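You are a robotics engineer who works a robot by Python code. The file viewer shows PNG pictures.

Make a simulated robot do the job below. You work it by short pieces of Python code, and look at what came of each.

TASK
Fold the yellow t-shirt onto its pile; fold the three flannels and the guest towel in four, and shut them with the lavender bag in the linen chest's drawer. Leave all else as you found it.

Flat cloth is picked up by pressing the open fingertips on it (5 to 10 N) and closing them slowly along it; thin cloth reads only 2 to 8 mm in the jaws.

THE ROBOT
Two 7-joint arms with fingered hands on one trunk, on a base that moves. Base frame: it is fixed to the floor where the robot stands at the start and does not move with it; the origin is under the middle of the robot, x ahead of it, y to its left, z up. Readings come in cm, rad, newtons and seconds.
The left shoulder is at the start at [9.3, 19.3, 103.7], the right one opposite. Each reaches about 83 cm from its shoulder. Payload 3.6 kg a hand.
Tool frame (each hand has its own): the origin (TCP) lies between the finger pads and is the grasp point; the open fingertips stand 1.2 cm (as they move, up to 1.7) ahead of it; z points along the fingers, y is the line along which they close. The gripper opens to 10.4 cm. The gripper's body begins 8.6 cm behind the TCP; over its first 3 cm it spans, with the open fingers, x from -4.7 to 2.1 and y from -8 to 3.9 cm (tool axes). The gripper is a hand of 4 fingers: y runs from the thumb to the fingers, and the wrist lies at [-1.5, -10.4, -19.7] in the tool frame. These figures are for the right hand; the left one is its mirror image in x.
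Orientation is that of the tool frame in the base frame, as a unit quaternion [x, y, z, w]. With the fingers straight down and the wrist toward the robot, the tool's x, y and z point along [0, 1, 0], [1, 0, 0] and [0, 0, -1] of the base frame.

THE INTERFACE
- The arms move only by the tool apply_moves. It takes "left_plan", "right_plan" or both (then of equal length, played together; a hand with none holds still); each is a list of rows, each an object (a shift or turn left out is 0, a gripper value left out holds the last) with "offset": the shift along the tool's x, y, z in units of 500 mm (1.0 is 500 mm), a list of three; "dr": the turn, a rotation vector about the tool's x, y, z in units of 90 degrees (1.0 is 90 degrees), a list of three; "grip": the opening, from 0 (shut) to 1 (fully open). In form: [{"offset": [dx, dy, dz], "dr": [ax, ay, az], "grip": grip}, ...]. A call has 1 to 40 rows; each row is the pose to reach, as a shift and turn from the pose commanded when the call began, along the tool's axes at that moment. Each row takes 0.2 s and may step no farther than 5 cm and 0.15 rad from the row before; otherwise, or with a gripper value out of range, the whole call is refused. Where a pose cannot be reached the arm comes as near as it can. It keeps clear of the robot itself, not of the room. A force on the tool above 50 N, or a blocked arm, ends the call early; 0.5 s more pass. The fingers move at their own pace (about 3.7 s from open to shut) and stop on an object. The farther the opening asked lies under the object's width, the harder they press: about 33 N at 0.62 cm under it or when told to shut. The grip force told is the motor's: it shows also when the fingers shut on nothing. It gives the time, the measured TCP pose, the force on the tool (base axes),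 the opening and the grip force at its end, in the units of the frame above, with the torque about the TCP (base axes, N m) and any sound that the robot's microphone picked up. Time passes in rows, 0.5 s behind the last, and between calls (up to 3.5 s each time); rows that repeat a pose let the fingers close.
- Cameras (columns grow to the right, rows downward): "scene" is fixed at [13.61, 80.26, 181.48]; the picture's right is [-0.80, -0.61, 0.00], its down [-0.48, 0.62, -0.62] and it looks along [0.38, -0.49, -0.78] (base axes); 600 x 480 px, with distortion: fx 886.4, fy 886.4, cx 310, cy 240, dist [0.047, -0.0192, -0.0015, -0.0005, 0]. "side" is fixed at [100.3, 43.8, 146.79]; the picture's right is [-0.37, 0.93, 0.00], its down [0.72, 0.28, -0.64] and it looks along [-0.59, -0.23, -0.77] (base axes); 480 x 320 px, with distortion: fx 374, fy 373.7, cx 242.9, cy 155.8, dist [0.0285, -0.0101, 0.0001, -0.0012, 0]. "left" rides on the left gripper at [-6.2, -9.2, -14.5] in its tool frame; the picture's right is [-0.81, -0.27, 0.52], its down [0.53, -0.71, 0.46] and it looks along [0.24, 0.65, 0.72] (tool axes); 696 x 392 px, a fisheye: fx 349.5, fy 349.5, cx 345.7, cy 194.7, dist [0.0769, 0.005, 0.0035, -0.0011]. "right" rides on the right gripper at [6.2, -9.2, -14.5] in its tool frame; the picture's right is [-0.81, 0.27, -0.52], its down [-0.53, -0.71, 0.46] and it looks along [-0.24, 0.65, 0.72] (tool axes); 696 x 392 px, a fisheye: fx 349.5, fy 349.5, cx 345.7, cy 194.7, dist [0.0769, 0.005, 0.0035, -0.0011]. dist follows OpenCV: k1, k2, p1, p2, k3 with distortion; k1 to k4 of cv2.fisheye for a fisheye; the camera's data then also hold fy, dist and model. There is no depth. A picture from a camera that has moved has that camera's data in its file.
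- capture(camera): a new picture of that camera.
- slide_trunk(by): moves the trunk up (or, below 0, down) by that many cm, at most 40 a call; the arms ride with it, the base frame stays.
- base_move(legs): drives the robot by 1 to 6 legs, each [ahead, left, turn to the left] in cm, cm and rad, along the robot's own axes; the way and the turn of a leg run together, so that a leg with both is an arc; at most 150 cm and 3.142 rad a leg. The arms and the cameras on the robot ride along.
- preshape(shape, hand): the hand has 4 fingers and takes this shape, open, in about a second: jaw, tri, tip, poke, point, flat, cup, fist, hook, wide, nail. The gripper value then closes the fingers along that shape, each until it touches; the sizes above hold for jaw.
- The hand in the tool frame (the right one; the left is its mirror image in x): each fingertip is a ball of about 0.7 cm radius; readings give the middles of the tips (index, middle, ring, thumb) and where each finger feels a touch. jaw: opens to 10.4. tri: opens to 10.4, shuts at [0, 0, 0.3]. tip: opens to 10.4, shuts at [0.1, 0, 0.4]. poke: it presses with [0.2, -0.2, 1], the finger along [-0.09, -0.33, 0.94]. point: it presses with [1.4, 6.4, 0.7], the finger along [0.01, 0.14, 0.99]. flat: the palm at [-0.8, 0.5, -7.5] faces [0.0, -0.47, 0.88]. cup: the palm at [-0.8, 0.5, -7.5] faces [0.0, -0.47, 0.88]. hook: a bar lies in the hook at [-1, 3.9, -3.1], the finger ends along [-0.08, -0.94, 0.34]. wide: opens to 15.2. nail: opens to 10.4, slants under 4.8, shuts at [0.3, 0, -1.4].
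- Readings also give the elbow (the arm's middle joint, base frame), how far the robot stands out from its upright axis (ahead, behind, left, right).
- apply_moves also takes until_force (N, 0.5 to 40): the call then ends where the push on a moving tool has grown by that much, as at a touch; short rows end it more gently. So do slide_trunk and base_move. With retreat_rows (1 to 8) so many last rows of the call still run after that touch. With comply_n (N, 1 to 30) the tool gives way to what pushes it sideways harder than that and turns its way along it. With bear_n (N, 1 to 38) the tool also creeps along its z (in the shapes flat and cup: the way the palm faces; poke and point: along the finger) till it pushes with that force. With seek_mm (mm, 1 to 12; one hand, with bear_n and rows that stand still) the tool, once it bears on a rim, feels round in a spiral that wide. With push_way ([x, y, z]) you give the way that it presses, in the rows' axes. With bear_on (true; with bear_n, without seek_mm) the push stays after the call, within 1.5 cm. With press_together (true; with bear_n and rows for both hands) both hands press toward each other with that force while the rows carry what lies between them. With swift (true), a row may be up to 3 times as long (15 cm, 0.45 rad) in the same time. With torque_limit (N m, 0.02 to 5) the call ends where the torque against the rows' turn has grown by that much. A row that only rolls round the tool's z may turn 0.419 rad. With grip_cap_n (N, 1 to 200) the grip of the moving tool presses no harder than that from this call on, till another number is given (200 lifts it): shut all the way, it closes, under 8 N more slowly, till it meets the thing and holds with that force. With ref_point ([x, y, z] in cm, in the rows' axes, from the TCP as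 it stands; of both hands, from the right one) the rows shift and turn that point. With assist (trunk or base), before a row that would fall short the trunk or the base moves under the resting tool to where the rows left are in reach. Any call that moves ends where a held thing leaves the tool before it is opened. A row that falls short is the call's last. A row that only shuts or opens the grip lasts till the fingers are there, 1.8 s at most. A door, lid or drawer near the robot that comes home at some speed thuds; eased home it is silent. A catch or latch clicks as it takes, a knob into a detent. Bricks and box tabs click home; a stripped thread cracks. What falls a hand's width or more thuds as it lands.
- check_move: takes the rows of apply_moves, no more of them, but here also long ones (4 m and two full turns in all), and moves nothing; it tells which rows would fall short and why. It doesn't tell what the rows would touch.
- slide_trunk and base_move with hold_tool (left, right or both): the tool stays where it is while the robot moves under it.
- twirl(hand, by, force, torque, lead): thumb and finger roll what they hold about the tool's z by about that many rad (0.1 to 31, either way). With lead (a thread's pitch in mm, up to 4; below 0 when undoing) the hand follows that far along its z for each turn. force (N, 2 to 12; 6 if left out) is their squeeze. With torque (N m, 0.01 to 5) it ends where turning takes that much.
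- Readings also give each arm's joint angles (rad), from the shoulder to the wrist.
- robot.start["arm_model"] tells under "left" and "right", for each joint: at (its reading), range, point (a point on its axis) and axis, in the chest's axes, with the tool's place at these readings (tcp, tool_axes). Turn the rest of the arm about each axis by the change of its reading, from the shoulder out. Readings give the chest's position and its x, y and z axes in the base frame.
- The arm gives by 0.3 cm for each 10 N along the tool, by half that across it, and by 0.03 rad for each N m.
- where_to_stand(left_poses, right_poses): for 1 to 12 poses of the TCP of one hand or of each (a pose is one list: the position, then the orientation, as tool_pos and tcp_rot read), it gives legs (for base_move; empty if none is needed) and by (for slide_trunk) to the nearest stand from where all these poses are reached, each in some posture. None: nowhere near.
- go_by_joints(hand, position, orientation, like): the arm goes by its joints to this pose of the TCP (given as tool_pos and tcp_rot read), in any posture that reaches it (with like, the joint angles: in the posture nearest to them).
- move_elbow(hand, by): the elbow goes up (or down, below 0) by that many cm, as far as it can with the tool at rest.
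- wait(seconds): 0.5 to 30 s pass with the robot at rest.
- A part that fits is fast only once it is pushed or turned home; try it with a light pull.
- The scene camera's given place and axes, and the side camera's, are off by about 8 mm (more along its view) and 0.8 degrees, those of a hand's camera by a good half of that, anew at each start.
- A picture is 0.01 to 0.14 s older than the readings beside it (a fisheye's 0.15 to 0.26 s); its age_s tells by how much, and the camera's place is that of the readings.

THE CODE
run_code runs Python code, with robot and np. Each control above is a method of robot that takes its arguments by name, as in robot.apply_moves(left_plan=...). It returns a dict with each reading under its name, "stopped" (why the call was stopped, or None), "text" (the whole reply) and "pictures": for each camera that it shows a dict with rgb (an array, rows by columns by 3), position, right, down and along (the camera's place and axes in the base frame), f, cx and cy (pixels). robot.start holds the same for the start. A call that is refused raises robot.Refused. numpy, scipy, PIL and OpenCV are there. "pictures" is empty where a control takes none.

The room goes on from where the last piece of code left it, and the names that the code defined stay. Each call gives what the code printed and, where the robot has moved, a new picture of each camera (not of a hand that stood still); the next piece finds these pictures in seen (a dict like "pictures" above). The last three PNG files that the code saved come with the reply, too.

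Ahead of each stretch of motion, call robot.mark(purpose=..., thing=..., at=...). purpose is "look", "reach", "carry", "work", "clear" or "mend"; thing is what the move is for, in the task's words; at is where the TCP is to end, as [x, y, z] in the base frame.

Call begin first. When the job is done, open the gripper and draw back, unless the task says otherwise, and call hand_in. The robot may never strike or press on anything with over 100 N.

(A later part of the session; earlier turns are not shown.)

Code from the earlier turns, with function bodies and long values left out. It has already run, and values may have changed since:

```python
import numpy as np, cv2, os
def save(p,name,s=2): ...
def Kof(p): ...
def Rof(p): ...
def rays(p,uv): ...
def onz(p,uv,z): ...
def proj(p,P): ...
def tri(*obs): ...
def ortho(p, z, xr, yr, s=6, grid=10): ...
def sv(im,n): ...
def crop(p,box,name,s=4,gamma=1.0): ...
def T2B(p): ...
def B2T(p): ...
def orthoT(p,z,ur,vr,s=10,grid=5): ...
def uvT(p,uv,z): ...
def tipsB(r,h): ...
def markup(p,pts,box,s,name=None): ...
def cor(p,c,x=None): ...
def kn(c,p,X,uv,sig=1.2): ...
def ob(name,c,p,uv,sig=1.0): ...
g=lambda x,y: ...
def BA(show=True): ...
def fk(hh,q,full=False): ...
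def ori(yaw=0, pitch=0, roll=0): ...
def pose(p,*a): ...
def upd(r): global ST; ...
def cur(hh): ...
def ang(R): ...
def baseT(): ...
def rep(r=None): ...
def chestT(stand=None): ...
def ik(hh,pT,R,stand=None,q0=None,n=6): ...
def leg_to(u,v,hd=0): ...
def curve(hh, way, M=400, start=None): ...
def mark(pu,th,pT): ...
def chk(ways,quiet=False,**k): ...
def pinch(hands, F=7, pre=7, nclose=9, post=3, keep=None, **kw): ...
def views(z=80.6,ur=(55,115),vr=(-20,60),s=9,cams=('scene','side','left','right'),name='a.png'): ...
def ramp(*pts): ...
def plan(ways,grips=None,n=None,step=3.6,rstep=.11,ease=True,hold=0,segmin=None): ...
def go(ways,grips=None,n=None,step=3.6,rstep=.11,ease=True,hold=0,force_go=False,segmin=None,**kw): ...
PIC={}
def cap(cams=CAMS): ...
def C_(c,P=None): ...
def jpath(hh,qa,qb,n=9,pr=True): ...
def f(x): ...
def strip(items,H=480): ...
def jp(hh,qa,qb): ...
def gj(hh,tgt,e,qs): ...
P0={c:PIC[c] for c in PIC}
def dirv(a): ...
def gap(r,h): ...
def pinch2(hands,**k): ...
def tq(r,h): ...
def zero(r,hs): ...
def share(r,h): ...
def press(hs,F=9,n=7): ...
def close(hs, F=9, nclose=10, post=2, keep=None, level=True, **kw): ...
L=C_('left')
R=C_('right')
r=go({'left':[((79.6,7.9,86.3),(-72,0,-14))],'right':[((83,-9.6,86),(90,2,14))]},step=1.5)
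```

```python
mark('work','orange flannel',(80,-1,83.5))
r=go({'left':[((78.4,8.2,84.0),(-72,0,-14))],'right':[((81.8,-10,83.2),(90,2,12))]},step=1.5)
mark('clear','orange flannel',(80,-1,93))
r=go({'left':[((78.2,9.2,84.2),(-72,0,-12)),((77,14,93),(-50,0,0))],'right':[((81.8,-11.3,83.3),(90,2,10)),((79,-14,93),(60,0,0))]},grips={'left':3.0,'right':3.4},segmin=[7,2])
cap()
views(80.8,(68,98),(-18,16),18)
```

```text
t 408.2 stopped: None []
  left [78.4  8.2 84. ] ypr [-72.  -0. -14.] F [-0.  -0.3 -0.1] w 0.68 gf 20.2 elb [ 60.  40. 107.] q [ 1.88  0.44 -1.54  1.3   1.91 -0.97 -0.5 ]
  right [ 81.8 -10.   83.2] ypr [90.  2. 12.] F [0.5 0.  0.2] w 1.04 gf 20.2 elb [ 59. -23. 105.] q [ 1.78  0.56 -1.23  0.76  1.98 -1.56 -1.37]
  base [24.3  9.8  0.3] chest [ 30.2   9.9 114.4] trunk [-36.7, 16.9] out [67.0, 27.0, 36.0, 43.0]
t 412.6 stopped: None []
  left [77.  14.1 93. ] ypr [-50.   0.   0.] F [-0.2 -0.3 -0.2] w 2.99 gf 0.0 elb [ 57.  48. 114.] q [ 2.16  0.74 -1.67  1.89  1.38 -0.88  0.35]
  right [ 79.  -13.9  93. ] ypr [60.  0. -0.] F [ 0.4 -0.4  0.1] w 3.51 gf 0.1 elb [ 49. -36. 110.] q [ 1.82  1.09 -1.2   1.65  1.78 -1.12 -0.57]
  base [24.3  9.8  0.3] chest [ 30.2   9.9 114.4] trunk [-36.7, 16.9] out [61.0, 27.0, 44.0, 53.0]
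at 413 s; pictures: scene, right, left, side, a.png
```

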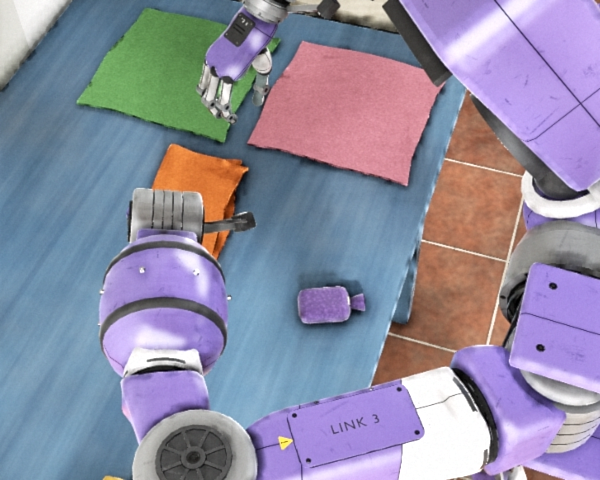

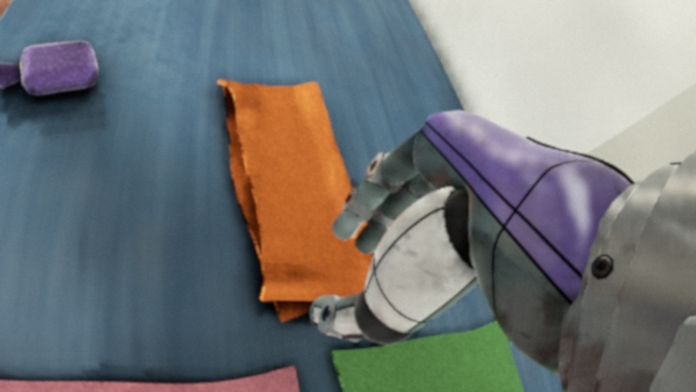

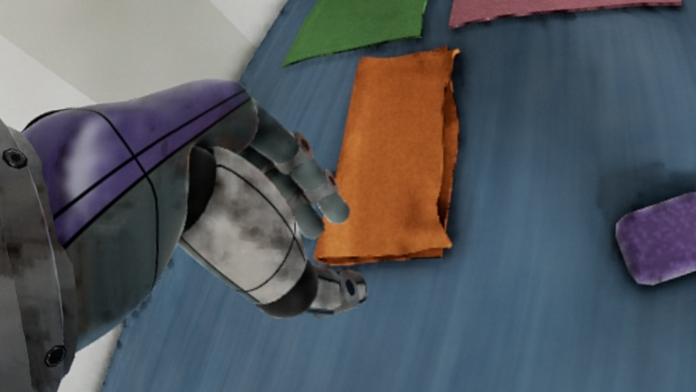

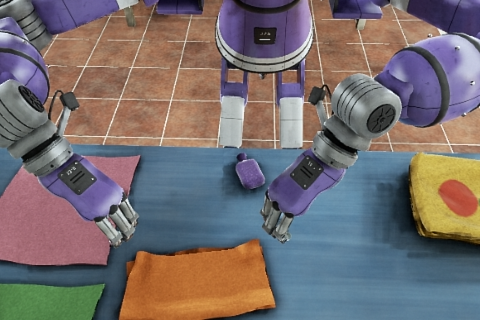

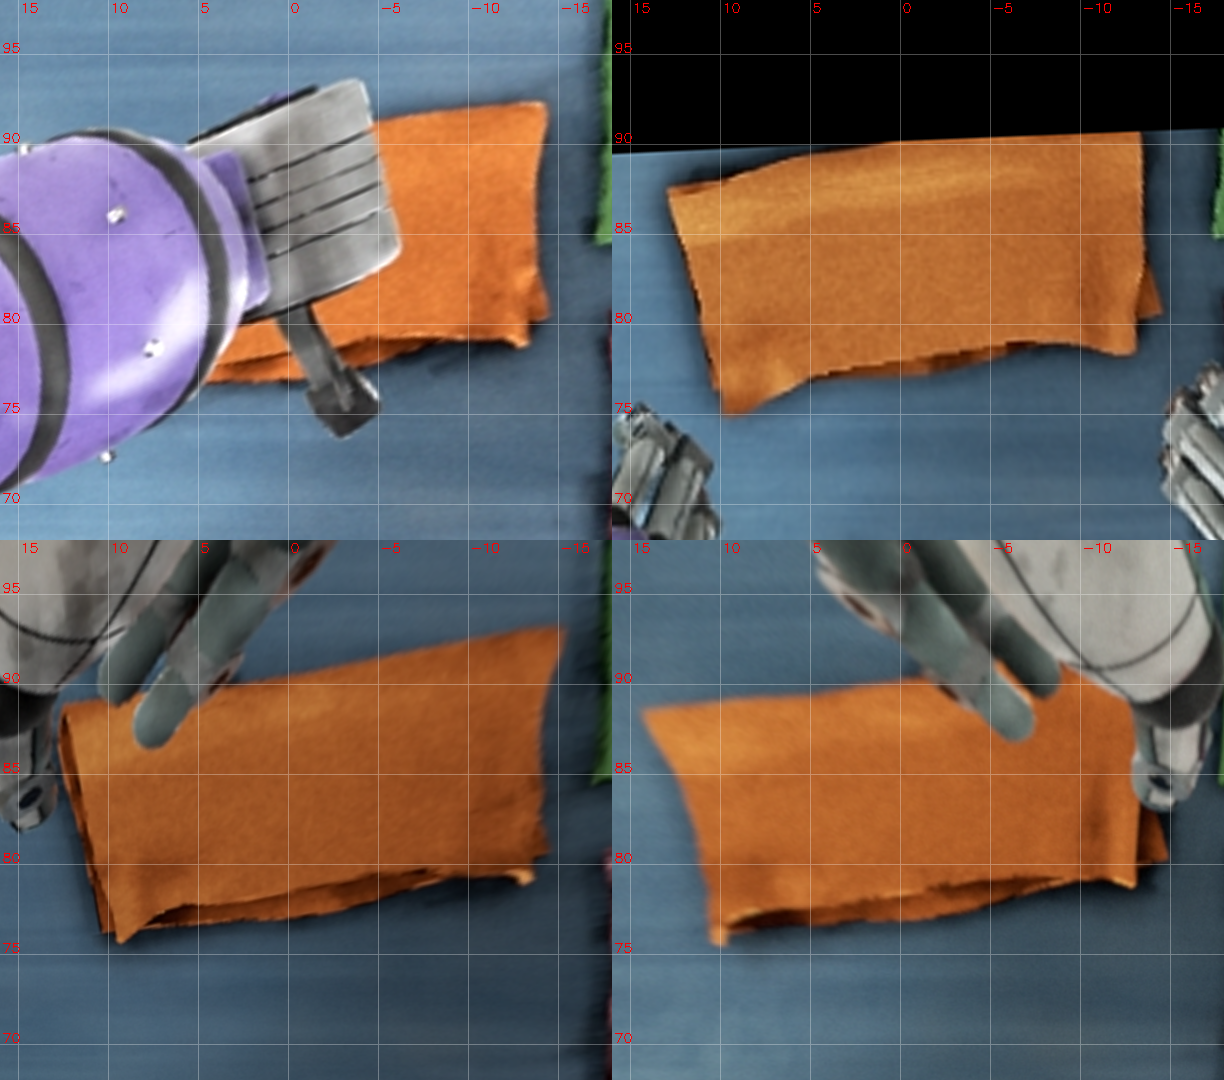

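```python
mark('reach','orange flannel',(81.4,8.6,81.6))
r=robot.base_move(legs=[leg_to(32,0,0)],hold_tool='right');rep(r)
L=C_('left');D=C_('side')
fi=np.array([81.0,10.95]); t=fi-2.45*dirv(98)
print(t)
W={'right':[((80.5,0,92),(85,0,0)),((t[0],t[1]-.5,86),(96,2,0)),((*t,82.6),(98,2.5,0))],
   'left':[((86,14,97),(-45,0,0)),((87,26,97),(-45,0,0)),((87,30,96),(-50,0,0))]}
chk(W)
```

```text
t 415.9 stopped: None []
  left [84.7  4.  93. ] ypr [-50.   0.   0.] F [ 0.3 -0.1 -0.1] w 2.99 gf 0.1 elb [ 65.  38. 114.] q [ 2.16  0.74 -1.67  1.89  1.38 -0.88  0.35]
  right [ 78.9 -14.   93. ] ypr [60.  0. -0.] F [ 0.7 -0.2  0.1] w 3.51 gf 0.0 elb [ 56. -46. 110.] q [ 1.83  1.09 -1.26  2.08  1.54 -1.04 -0.09]
  base [32.1  0.3  0.1] chest [3.790e+01 1.000e-01 1.144e+02] trunk [-36.7, 16.9] out [59.0, 27.0, 44.0, 53.0]
[81.3409741   8.52384323]
11 rows: ['every row is in reach']
at 416 s; pictures: scene, left, side
```

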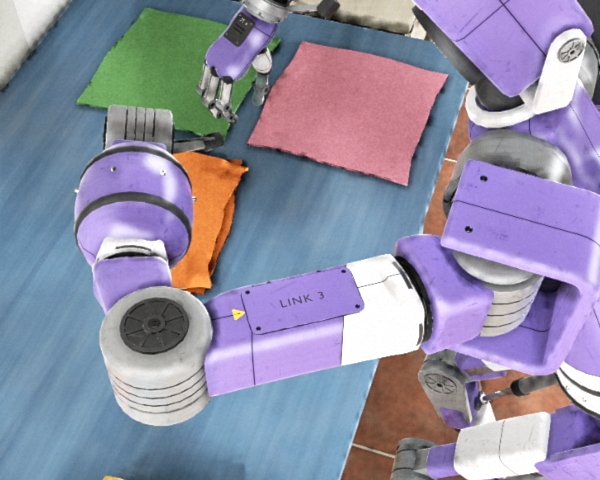

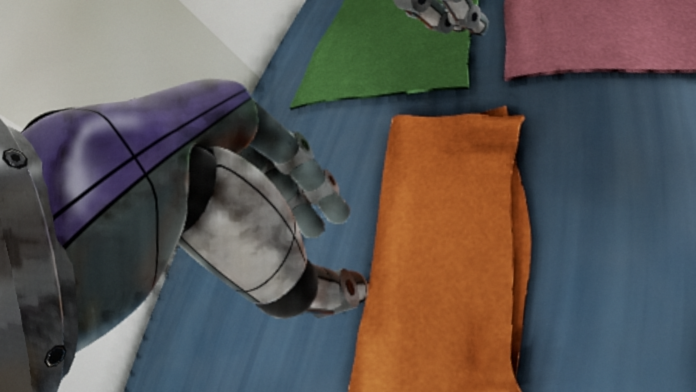

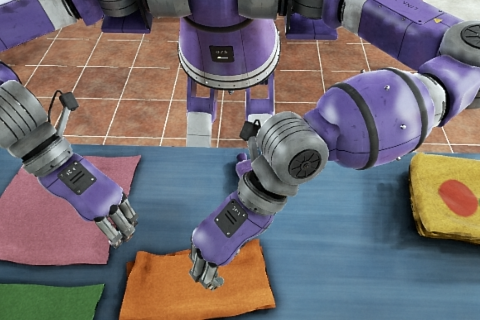

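```python
W={'right':[((80,-4,92),(82,0,0)),((t[0],t[1]-.5,86),(96,2,0)),((*t,82.6),(98,2.5,0))],
   'left':[((87,19,96),(-52,0,0)),((88,29,95),(-56,0,0)),((88,31,94),(-58,0,0))]}
r=go(W,grips={'right':3.2})
zero(r,['right'])
r,s=press(['right'],F=10,n=7)
cap()
sv(np.hstack([strip([(PIC['left'],(330,0,696,300))],600),strip([(PIC['right'],(200,130,460,392))],600)]),'b.png')
```

```text
t 418.8 stopped: None []
  left [87.9 31.1 94. ] ypr [-58.   0.  -0.] F [ 0.2 -0.2  0. ] w 2.99 gf 0.0 elb [ 55.  47. 113.] q [ 2.07  1.14 -1.5   1.44  2.   -1.12 -0.81]
  right [81.3  8.5 82.6] ypr [98.  3. -0.] F [ 0.5 -0.4  0.2] w 3.15 gf 0.0 elb [ 68. -26. 102.] q [ 1.72  0.32 -1.36  1.43  1.65 -1.06 -0.77]
  base [32.1  0.3  0.1] chest [3.790e+01 1.000e-01 1.144e+02] trunk [-36.7, 16.9] out [62.0, 27.0, 54.0, 34.0]
t 420.5 stopped: None []
  left [87.9 31.  94. ] ypr [-58.  -0.   0.] F [ 0.2 -0.1 -0.1] w 2.99 gf 0.1 elb [ 55.  46. 113.] q [ 2.07  1.14 -1.5   1.44  2.   -1.12 -0.81]
  right [81.4  8.6 81.8] ypr [98.  2. -0.] F [-0.1 -1.6 10.7] w 3.09 gf 0.1 elb [ 68. -26. 102.] q [ 1.7   0.32 -1.37  1.42  1.64 -1.05 -0.78]
  base [32.1  0.3  0.1] chest [3.780e+01 1.000e-01 1.144e+02] trunk [-36.7, 16.9] out [62.0, 27.0, 54.0, 33.0]
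right Fz 10.5 load at y -2.05 thumb share 0.93 tips z [81.46 81.51 81.84 81.32]
at 421 s; pictures: scene, right, left, side, b.png
```

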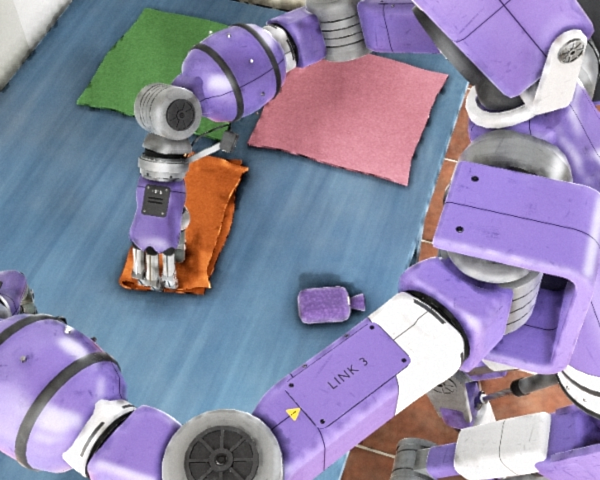

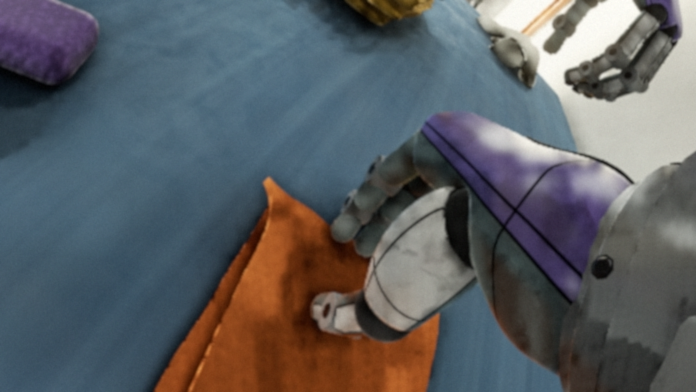

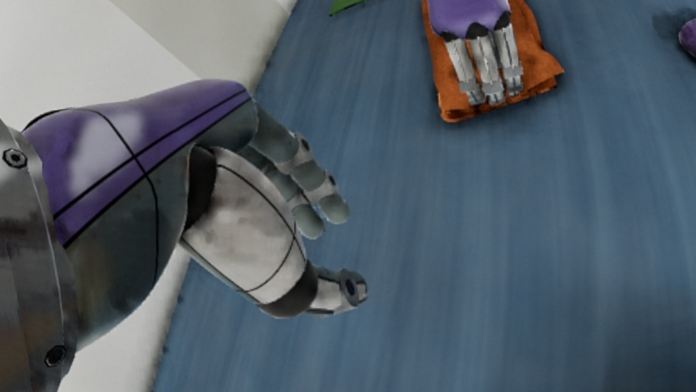

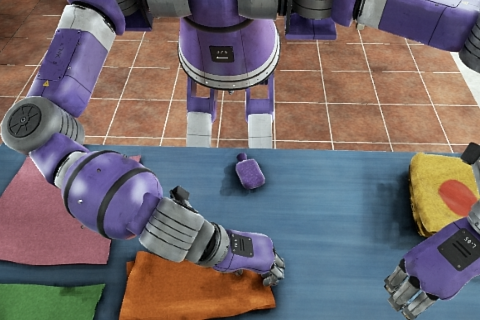

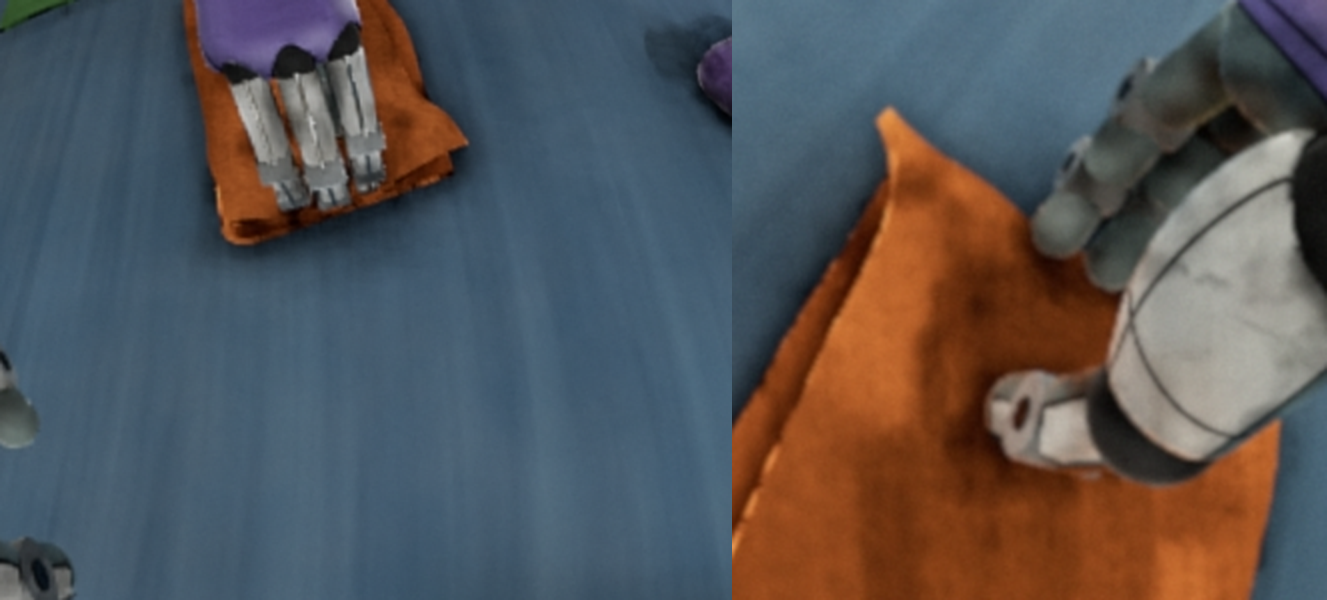

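```python
def retilt(hs,dp,F=10,n=5):
    r=robot.apply_moves(**{h+'_plan':[{'offset':[0,0,0],'dr':[-d/90*min(1,(i+1)/2),0,0]} for i in range(n)] for h,d in zip(hs,dp)},bear_n=F,bear_on=True);rep(r)
    return r,[share(r,h) for h in hs]
mark('work','orange flannel',(81.6,7.4,81.5))
r,s=retilt(['right'],[-3.5])
if .25<s[0]<.7:
    ok=close(['right'],F=10,keep={'right':-0.7},level=False,grip_cap_n=22)
cap()
sv(np.hstack([strip([(PIC['left'],(380,0,620,200))],600),strip([(PIC['right'],(200,130,460,392))],600)]),'b.png')
```

```text
t 422.0 stopped: None []
  left [87.9 31.  94. ] ypr [-58.  -0.   0.] F [ 0.2 -0.3 -0.1] w 2.99 gf 0.0 elb [ 55.  46. 113.] q [ 2.07  1.14 -1.5   1.44  2.   -1.12 -0.81]
  right [81.4  8.7 81.7] ypr [98. -1. -0.] F [-0.3 -0.4  9.3] w 3.38 gf 11.6 elb [ 68. -25. 102.] q [ 1.73  0.29 -1.39  1.41  1.61 -1.07 -0.74]
  base [32.1  0.3  0.1] chest [3.780e+01 1.000e-01 1.144e+02] trunk [-36.7, 16.9] out [62.0, 27.0, 54.0, 32.0]
right Fz 9.1 load at y 0.94 thumb share 0.29 tips z [81.25 81.33 81.65 81.37]
t 425.1 stopped: None []
  left [87.9 31.  94. ] ypr [-58.   0.  -0.] F [ 0.3 -0.2  0. ] w 2.99 gf 0.2 elb [ 55.  46. 113.] q [ 2.07  1.14 -1.5   1.44  2.   -1.12 -0.81]
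  right [81.5  7.9 81.8] ypr [98. -0. -0.] F [ 0.3  3.  10.7] w 0.91 gf 21.9 elb [ 68. -26. 102.] q [ 1.72  0.32 -1.38  1.42  1.62 -1.08 -0.75]
  base [32.1  0.3  0.1] chest [3.780e+01 1.000e-01 1.144e+02] trunk [-36.7, 16.9] out [62.0, 27.0, 54.0, 33.0]
right gap,thumb z (1.78, -0.02) [[80.6, 8.9, 81.4], [82.4, 9.2, 81.3], [84.2, 8.9, 81.7], [81.6, 7.3, 81.8]]
HOLD OK
at 425 s; pictures: scene, right, side, b.png
```

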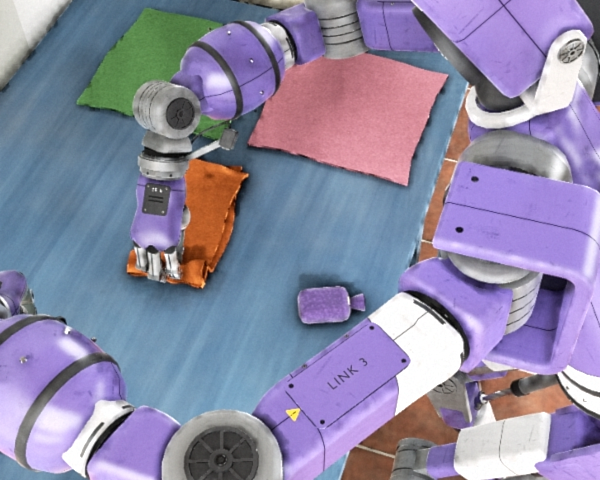

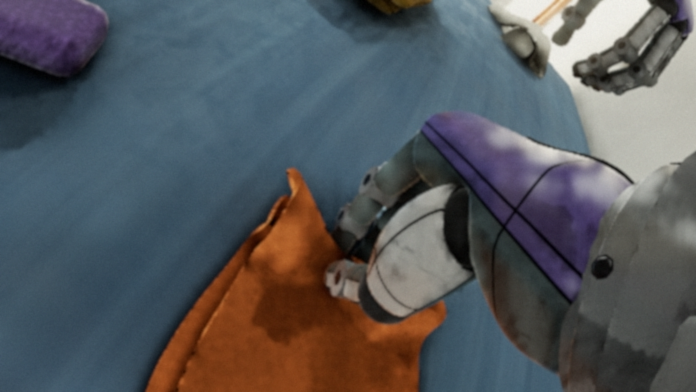

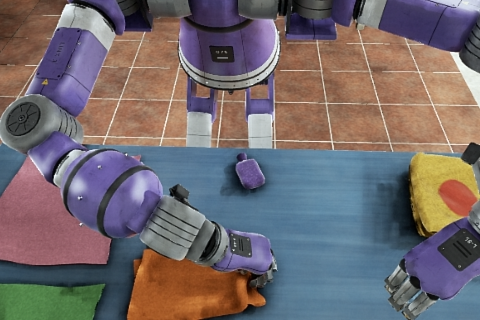

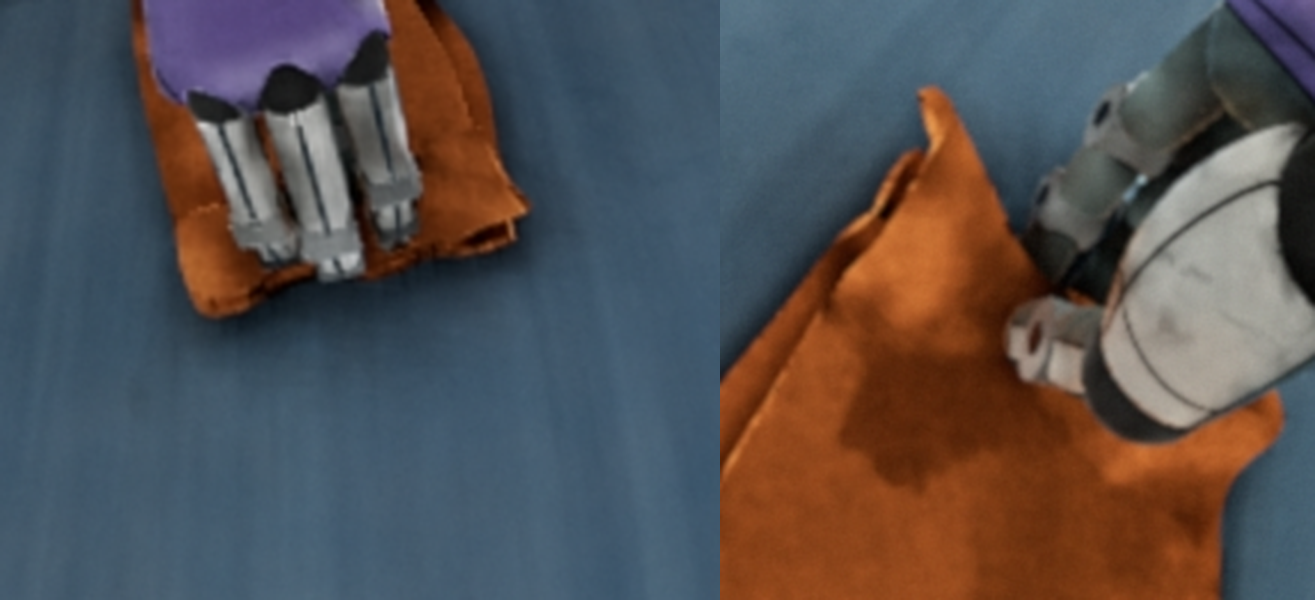

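```python
mark('work','orange flannel',(82.1,4.6,86.3))
r=go({'right':[((81.7,7.2,84),(98,4,0)),((82.1,4.6,86.6),(98,12,0))]},step=1.5)
print(gap(r,'right'))
cap()
sv(np.hstack([strip([(PIC['left'],(380,0,620,200))],600),strip([(PIC['scene'],(100,140,280,320))],600)]),'b.png')
views(80.6,(68,98),(-18,16),18,cams=('scene','side'))
```

```text
t 427.0 stopped: None []
  left [88. 31. 94.] ypr [-58.  -0.  -0.] F [ 0.2 -0.2 -0.1] w 2.99 gf 0.1 elb [ 55.  46. 113.] q [ 2.07  1.14 -1.5   1.44  2.   -1.12 -0.81]
  right [82.1  4.3 86.6] ypr [98. 11.  0.] F [ 0.6 -0.1 -0.2] w 0.44 gf 21.9 elb [ 66. -31. 102.] q [ 1.66  0.48 -1.21  1.5   1.8  -1.1  -0.9 ]
  base [32.1  0.3  0.1] chest [3.790e+01 1.000e-01 1.144e+02] trunk [-36.7, 16.9] out [62.0, 27.0, 54.0, 39.0]
(1.48, 0.1)
at 427 s; pictures: scene, right, side, b.png, a.png
```

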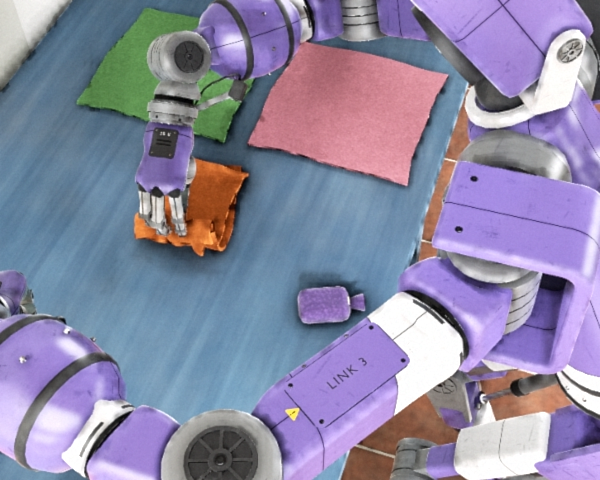

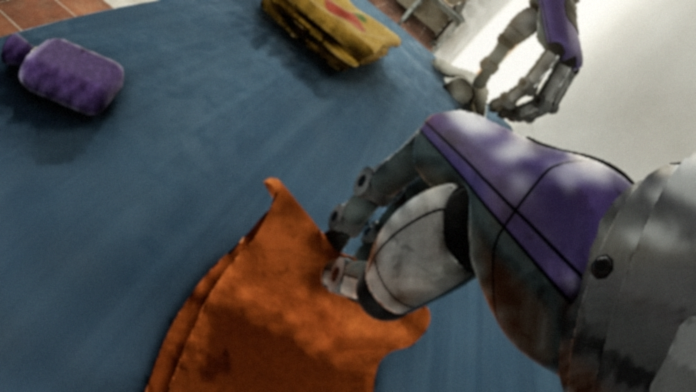

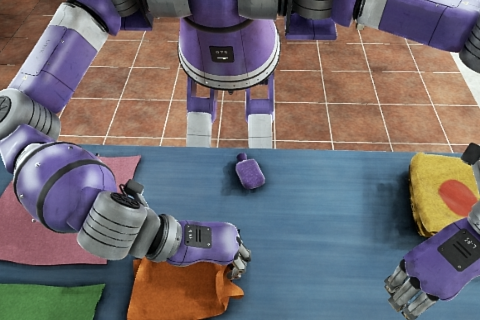

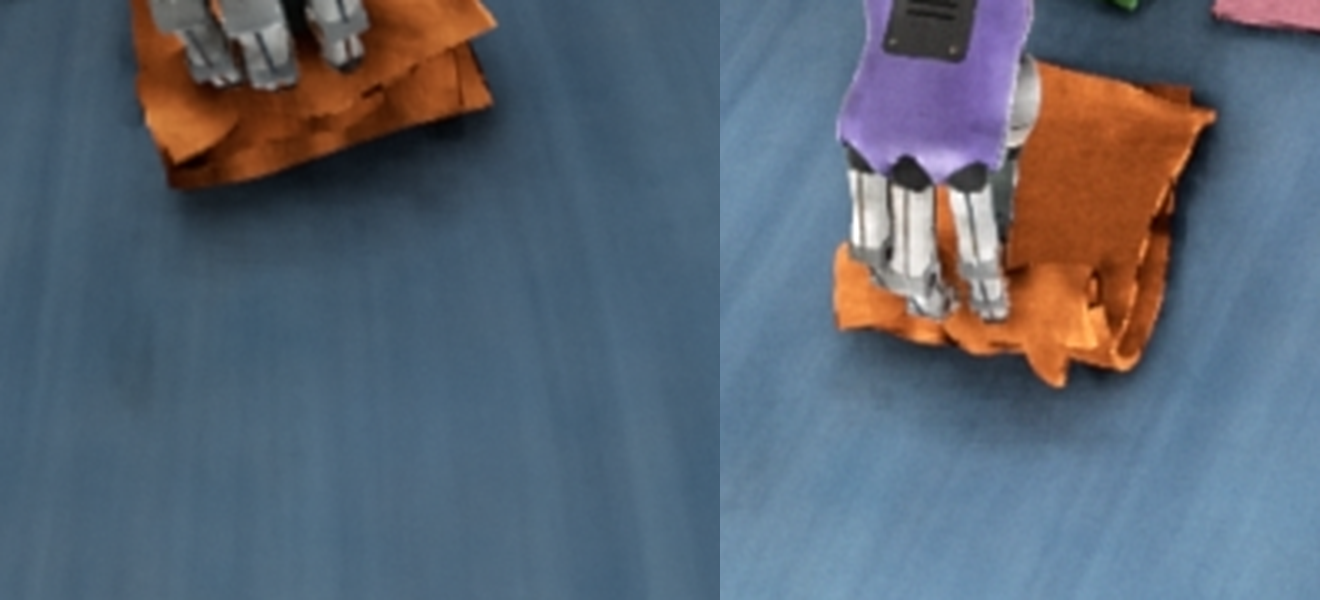

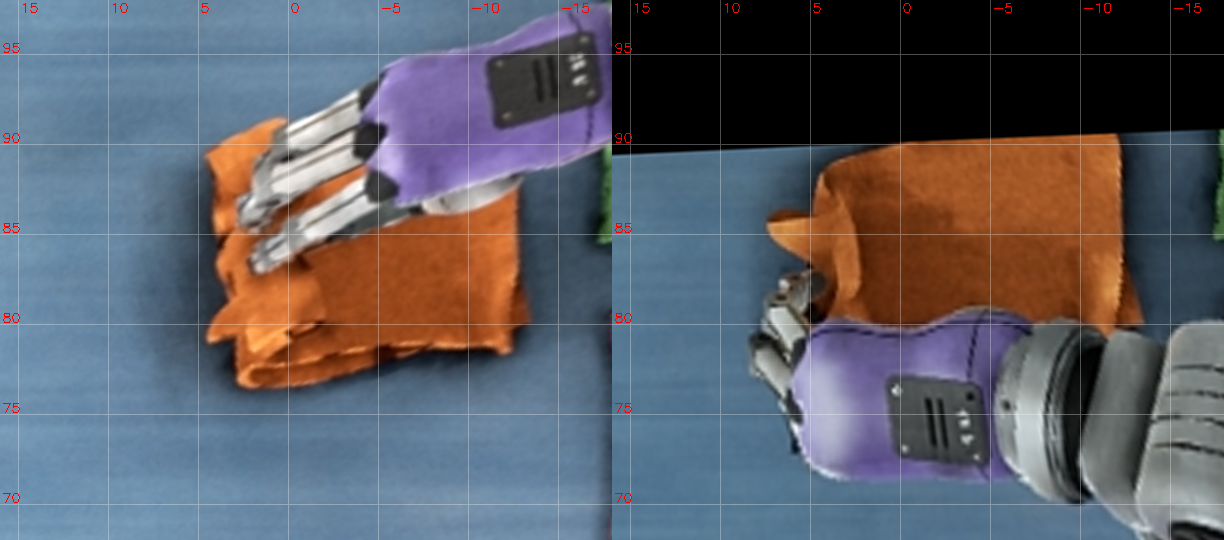

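```python
mark('work','orange flannel',(84,-7.5,83.5))
W={'right':[((82.8,0,87.6),(98,20,0)),((83.5,-4.5,86.2),(98,27,0)),((84,-7.5,83.6),(98,30,0))],
   'left':[((88,26,94),(-58,0,0)),((88,21,94),(-58,0,0)),((88,17,94),(-58,0,0))]}
r=go(W,step=1.5)
print(gap(r,'right'))
cap()
sv(np.hstack([strip([(PIC['left'],(360,0,600,200))],600),strip([(PIC['scene'],(120,90,280,250))],600)]),'b.png')
crop(PIC['side'],(90,210,250,320),'c.png',6,.8)
```

```text
t 429.8 stopped: None []
  left [88. 17. 94.] ypr [-58.   0.  -0.] F [ 0.1 -0.1 -0.1] w 2.99 gf 0.0 elb [ 60.  43. 114.] q [ 2.12  0.96 -1.58  1.66  1.8  -0.96 -0.38]
  right [84.  -7.5 83.6] ypr [98. 30. -0.] F [0.3 0.3 1.1] w 0.39 gf 21.6 elb [ 61. -36.  98.] q [ 1.42  0.64 -0.95  1.25  2.17 -1.28 -1.48]
  base [32.1  0.3  0.1] chest [3.790e+01 1.000e-01 1.145e+02] trunk [-36.7, 16.9] out [62.0, 27.0, 50.0, 44.0]
(1.36, 0.1)
at 430 s; pictures: scene, right, left, side, b.png, c.png
```

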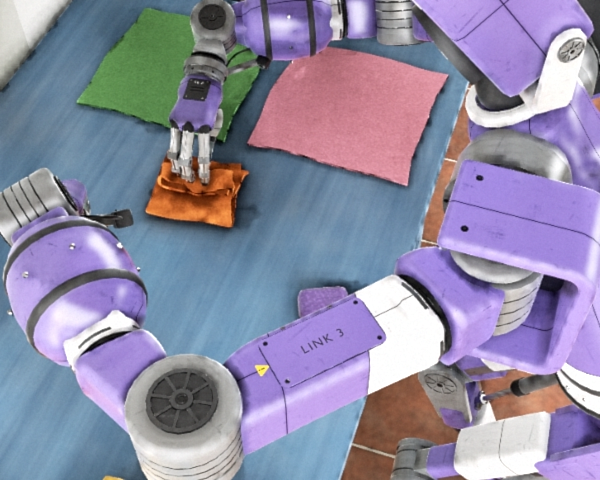

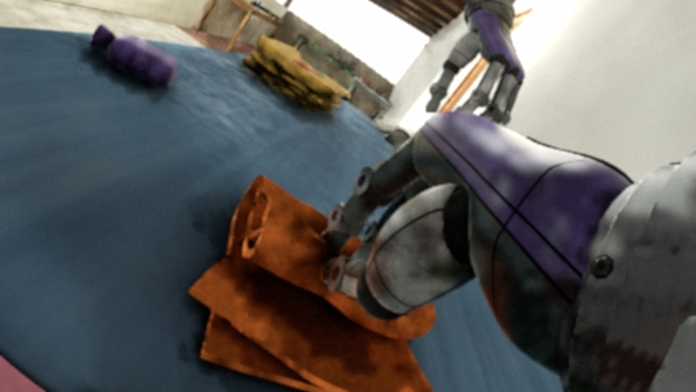

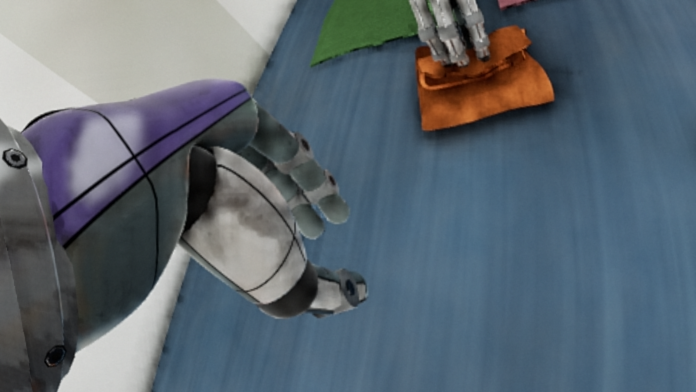

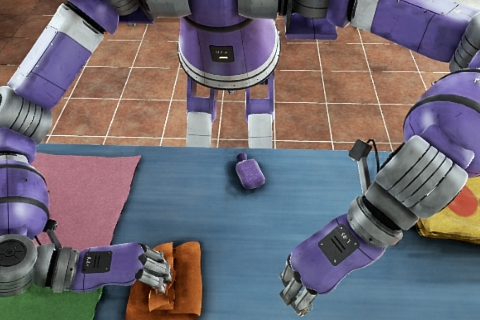

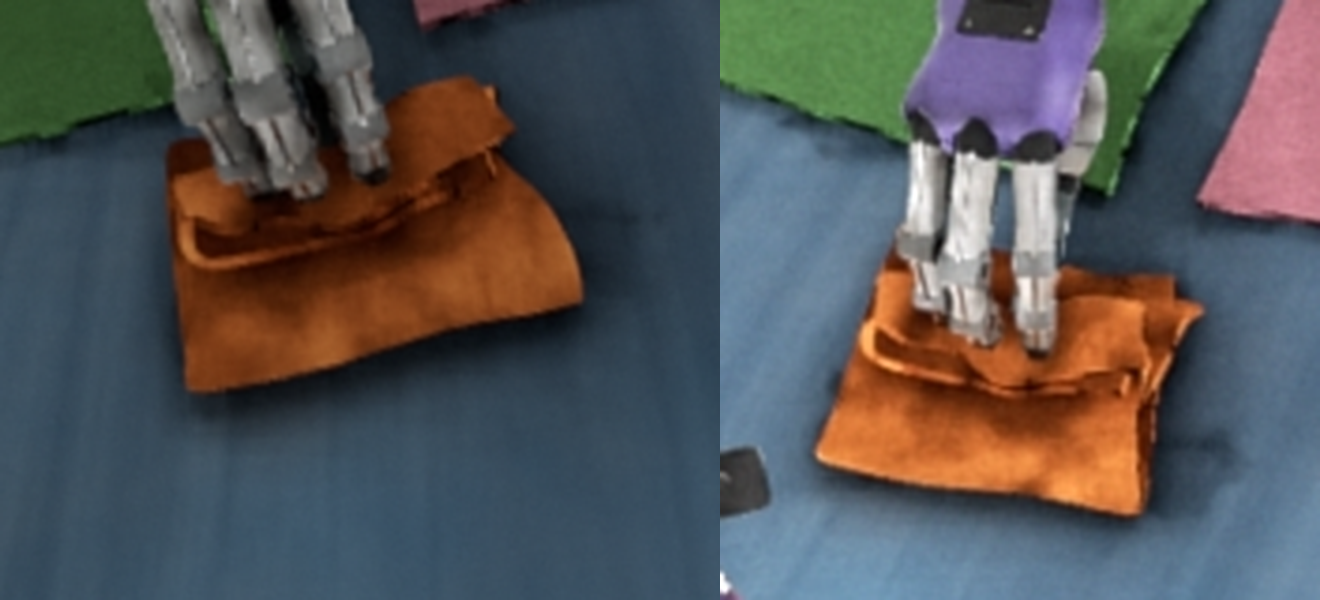

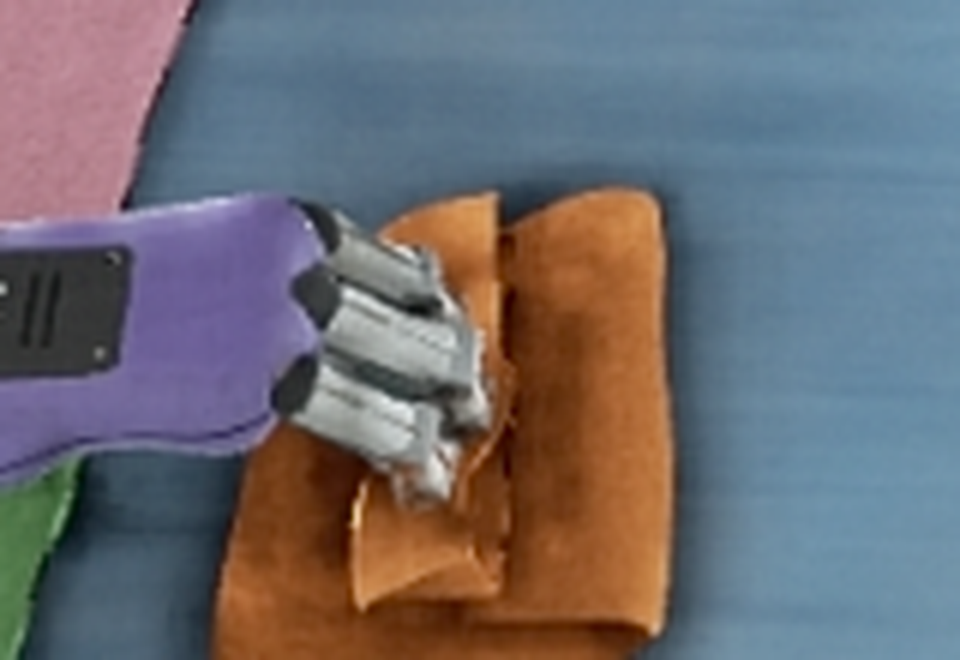

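```python
mark('clear','orange flannel',(85,-17,90))
W={'right':[((84.1,-8.2,84.4),(98,28,0)),((84.5,-11,84.0),(97,12,0)),((85.2,-16,83.8),(94,6,0)),((84,-17,91),(80,3,0))]}
r=go(W,step=1.6,grips={'right':ramp((0,2.6),(4,2.6))},segmin=[7,2,2,2])
cap()
sv(np.hstack([strip([(PIC['left'],(360,0,600,200))],600),strip([(PIC['scene'],(120,90,280,250))],600)]),'b.png')
views(81.2,(70,98),(-20,8),18)
```

```text
t 434.3 stopped: None []
  left [88. 17. 94.] ypr [-58.   0.  -0.] F [ 0.2 -0.2  0. ] w 2.99 gf 0.1 elb [ 60.  43. 114.] q [ 2.12  0.96 -1.58  1.66  1.8  -0.96 -0.38]
  right [ 84.1 -17.1  90.9] ypr [80.  3.  0.] F [ 0.5 -0.2 -0.2] w 2.73 gf 0.1 elb [ 59. -43. 106.] q [ 1.68  0.94 -1.08  1.64  1.83 -1.23 -0.82]
  base [32.1  0.3  0.1] chest [3.790e+01 1.000e-01 1.144e+02] trunk [-36.7, 16.9] out [62.0, 27.0, 50.0, 50.0]
at 434 s; pictures: scene, right, side, b.png, a.png
```

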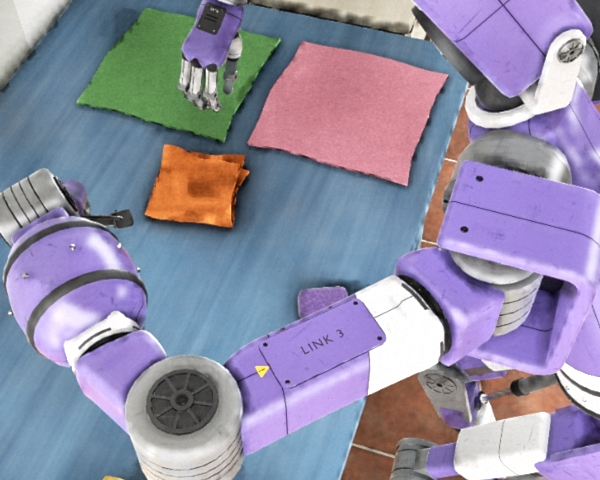

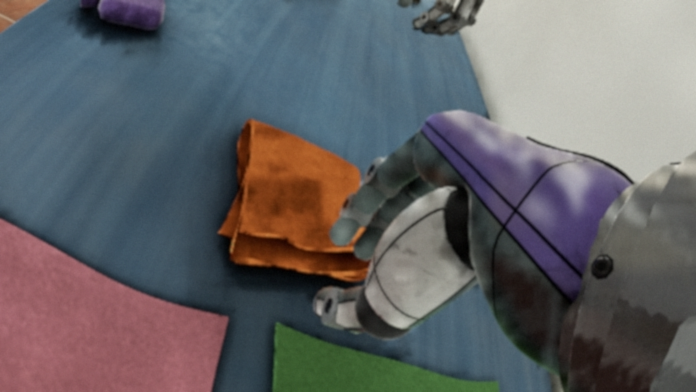

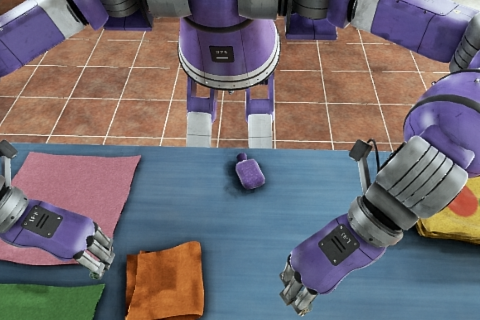

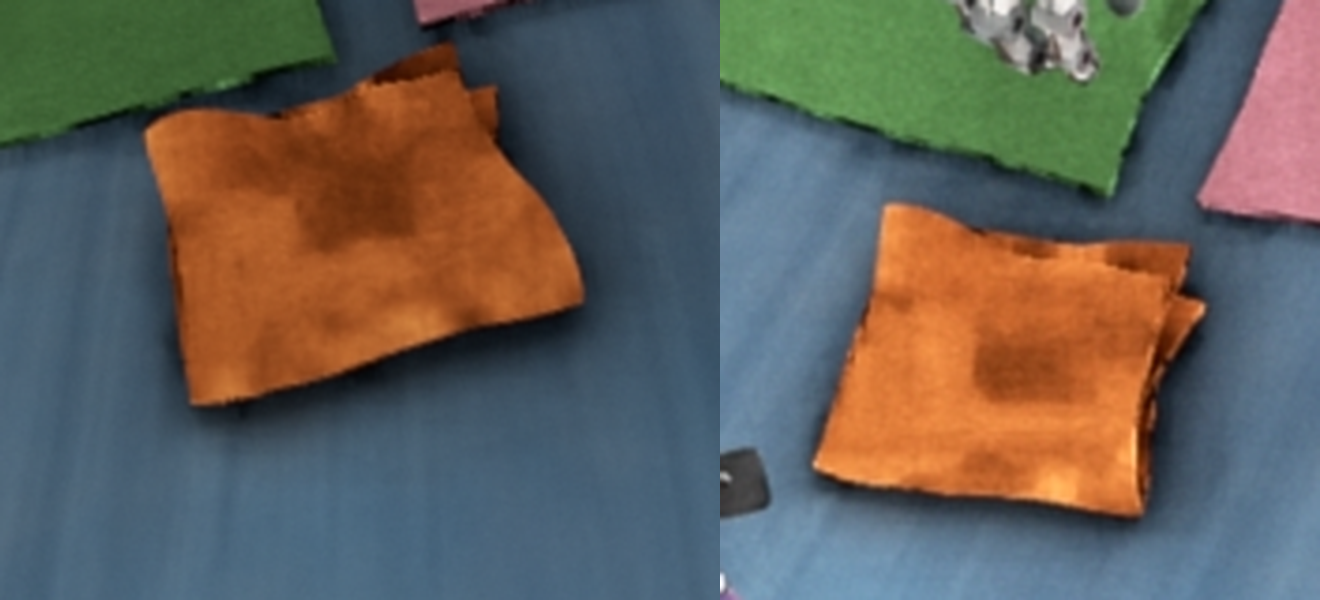

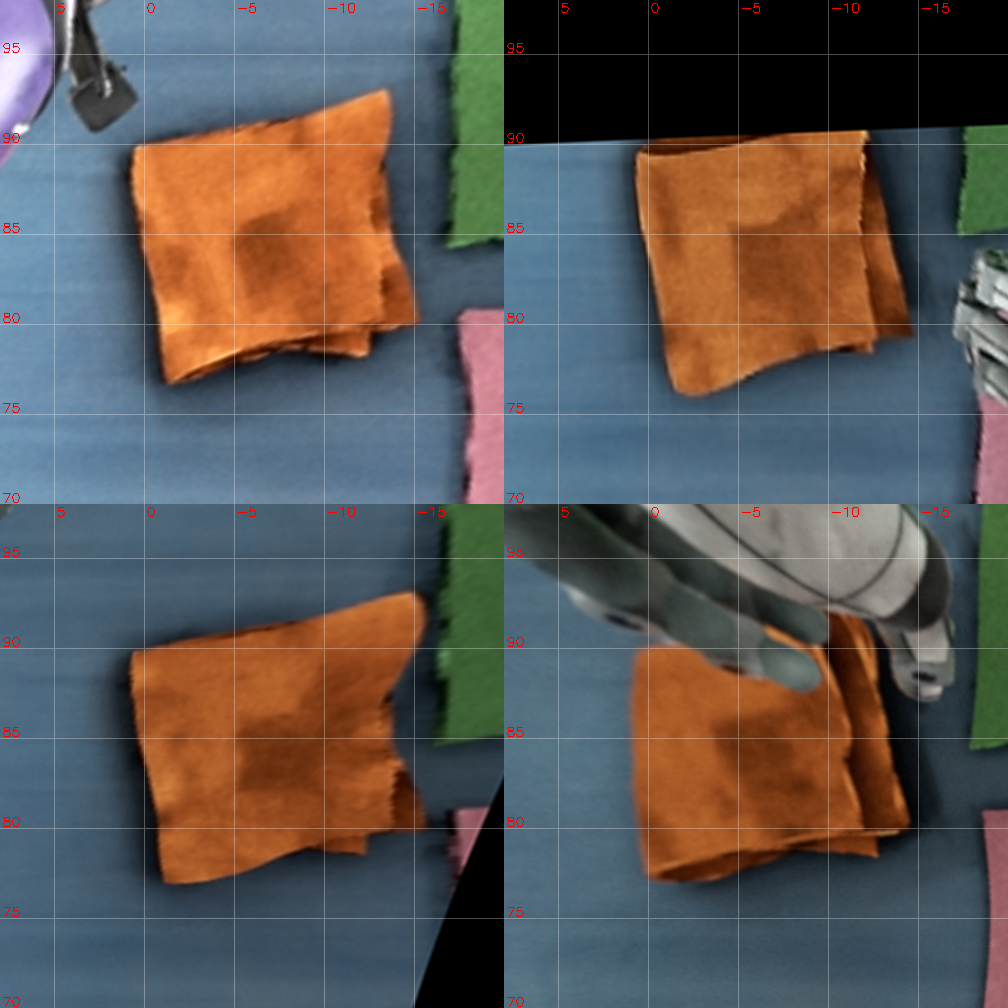

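```python
S=C_('scene',P0)
print([uvT(S,p,0) for p in [(395,323),(408,323)]])
crop(P0['scene'],(340,0,600,400),'b.png',2.5,0.7)
views(80.4,(48,118),(-58,-10),14,cams=('scene','side'))
print(robot.start.keys())
print(robot.start['text'][:3000])
```

```text
[array([[ 58.3, -44.2,   0. ]]), array([[ 55.3, -45.2,   0. ]])]
dict_keys(['stopped', 'text', 'time', 'left_tool_pos', 'left_tcp_rot', 'left_force', 'left_torque', 'left_width', 'left_finger_force', 'left_shape', 'left_fingertips', 'left_joint angles', 'left_elbow', 'right_tool_pos', 'right_tcp_rot', 'right_force', 'right_torque', 'right_width', 'right_finger_force', 'right_shape', 'right_fingertips', 'right_joint angles', 'right_elbow', 'trunk travel left (down, up)', 'robot x, y, heading', 'stands out', 'chest position', 'chest axes', 'pictures', 'arm_model'])
time: 0.0
left_tool_pos: [37.21, 47.13, 100.09]
left_tcp_rot: [0.707, 0.707, 0.001, -0.001]
left_force: [0.0, 0.0, 0.0]
left_torque: [0.0, 0.0, 0.0]
left_width: 10.35
left_finger_force: 0.0
left_shape: jaw
left_fingertips: [[-0.66, 5.82, 0.25], [1.07, 5.89, 0.46], [2.84, 5.96, -0.02], [-0.01, -5.95, 0.25]]
left_joint angles: [-0.108, 1.312, 1.503, 1.984, 1.571, -1.695, 0.155]
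left_elbow: [6.0, 50.2, 99.7]
right_tool_pos: [41.67, 5.27, 101.64]
right_tcp_rot: [0.707, 0.707, -0.001, 0.001]
right_force: [0.0, 0.0, 0.0]
right_torque: [0.0, 0.0, 0.0]
right_width: 10.37
right_finger_force: 0.0
right_shape: jaw
right_fingertips: [[0.5, 5.82, 0.37], [-1.07, 5.82, 0.39], [-2.85, 5.86, 0.0], [0.06, -5.84, 0.24]]
right_joint angles: [2.7, 0.264, -1.403, 2.042, -1.639, 1.751, -1.382]
right_elbow: [36.1, -24.6, 118.9]
trunk travel left (down, up): [-26.4, 27.2]
robot x, y, heading: [0.15, -0.23, -0.005]
stands out: [49.0, 29.0, 57.0, 31.0]
chest position: [7.69, 0.0, 104.84]
chest axes: [[0.8088, 0.0, -0.5881], [0.0, 1.0, 0.0], [0.5881, 0.0, 0.8088]]
at 434 s; pictures: b.png, a.png
```

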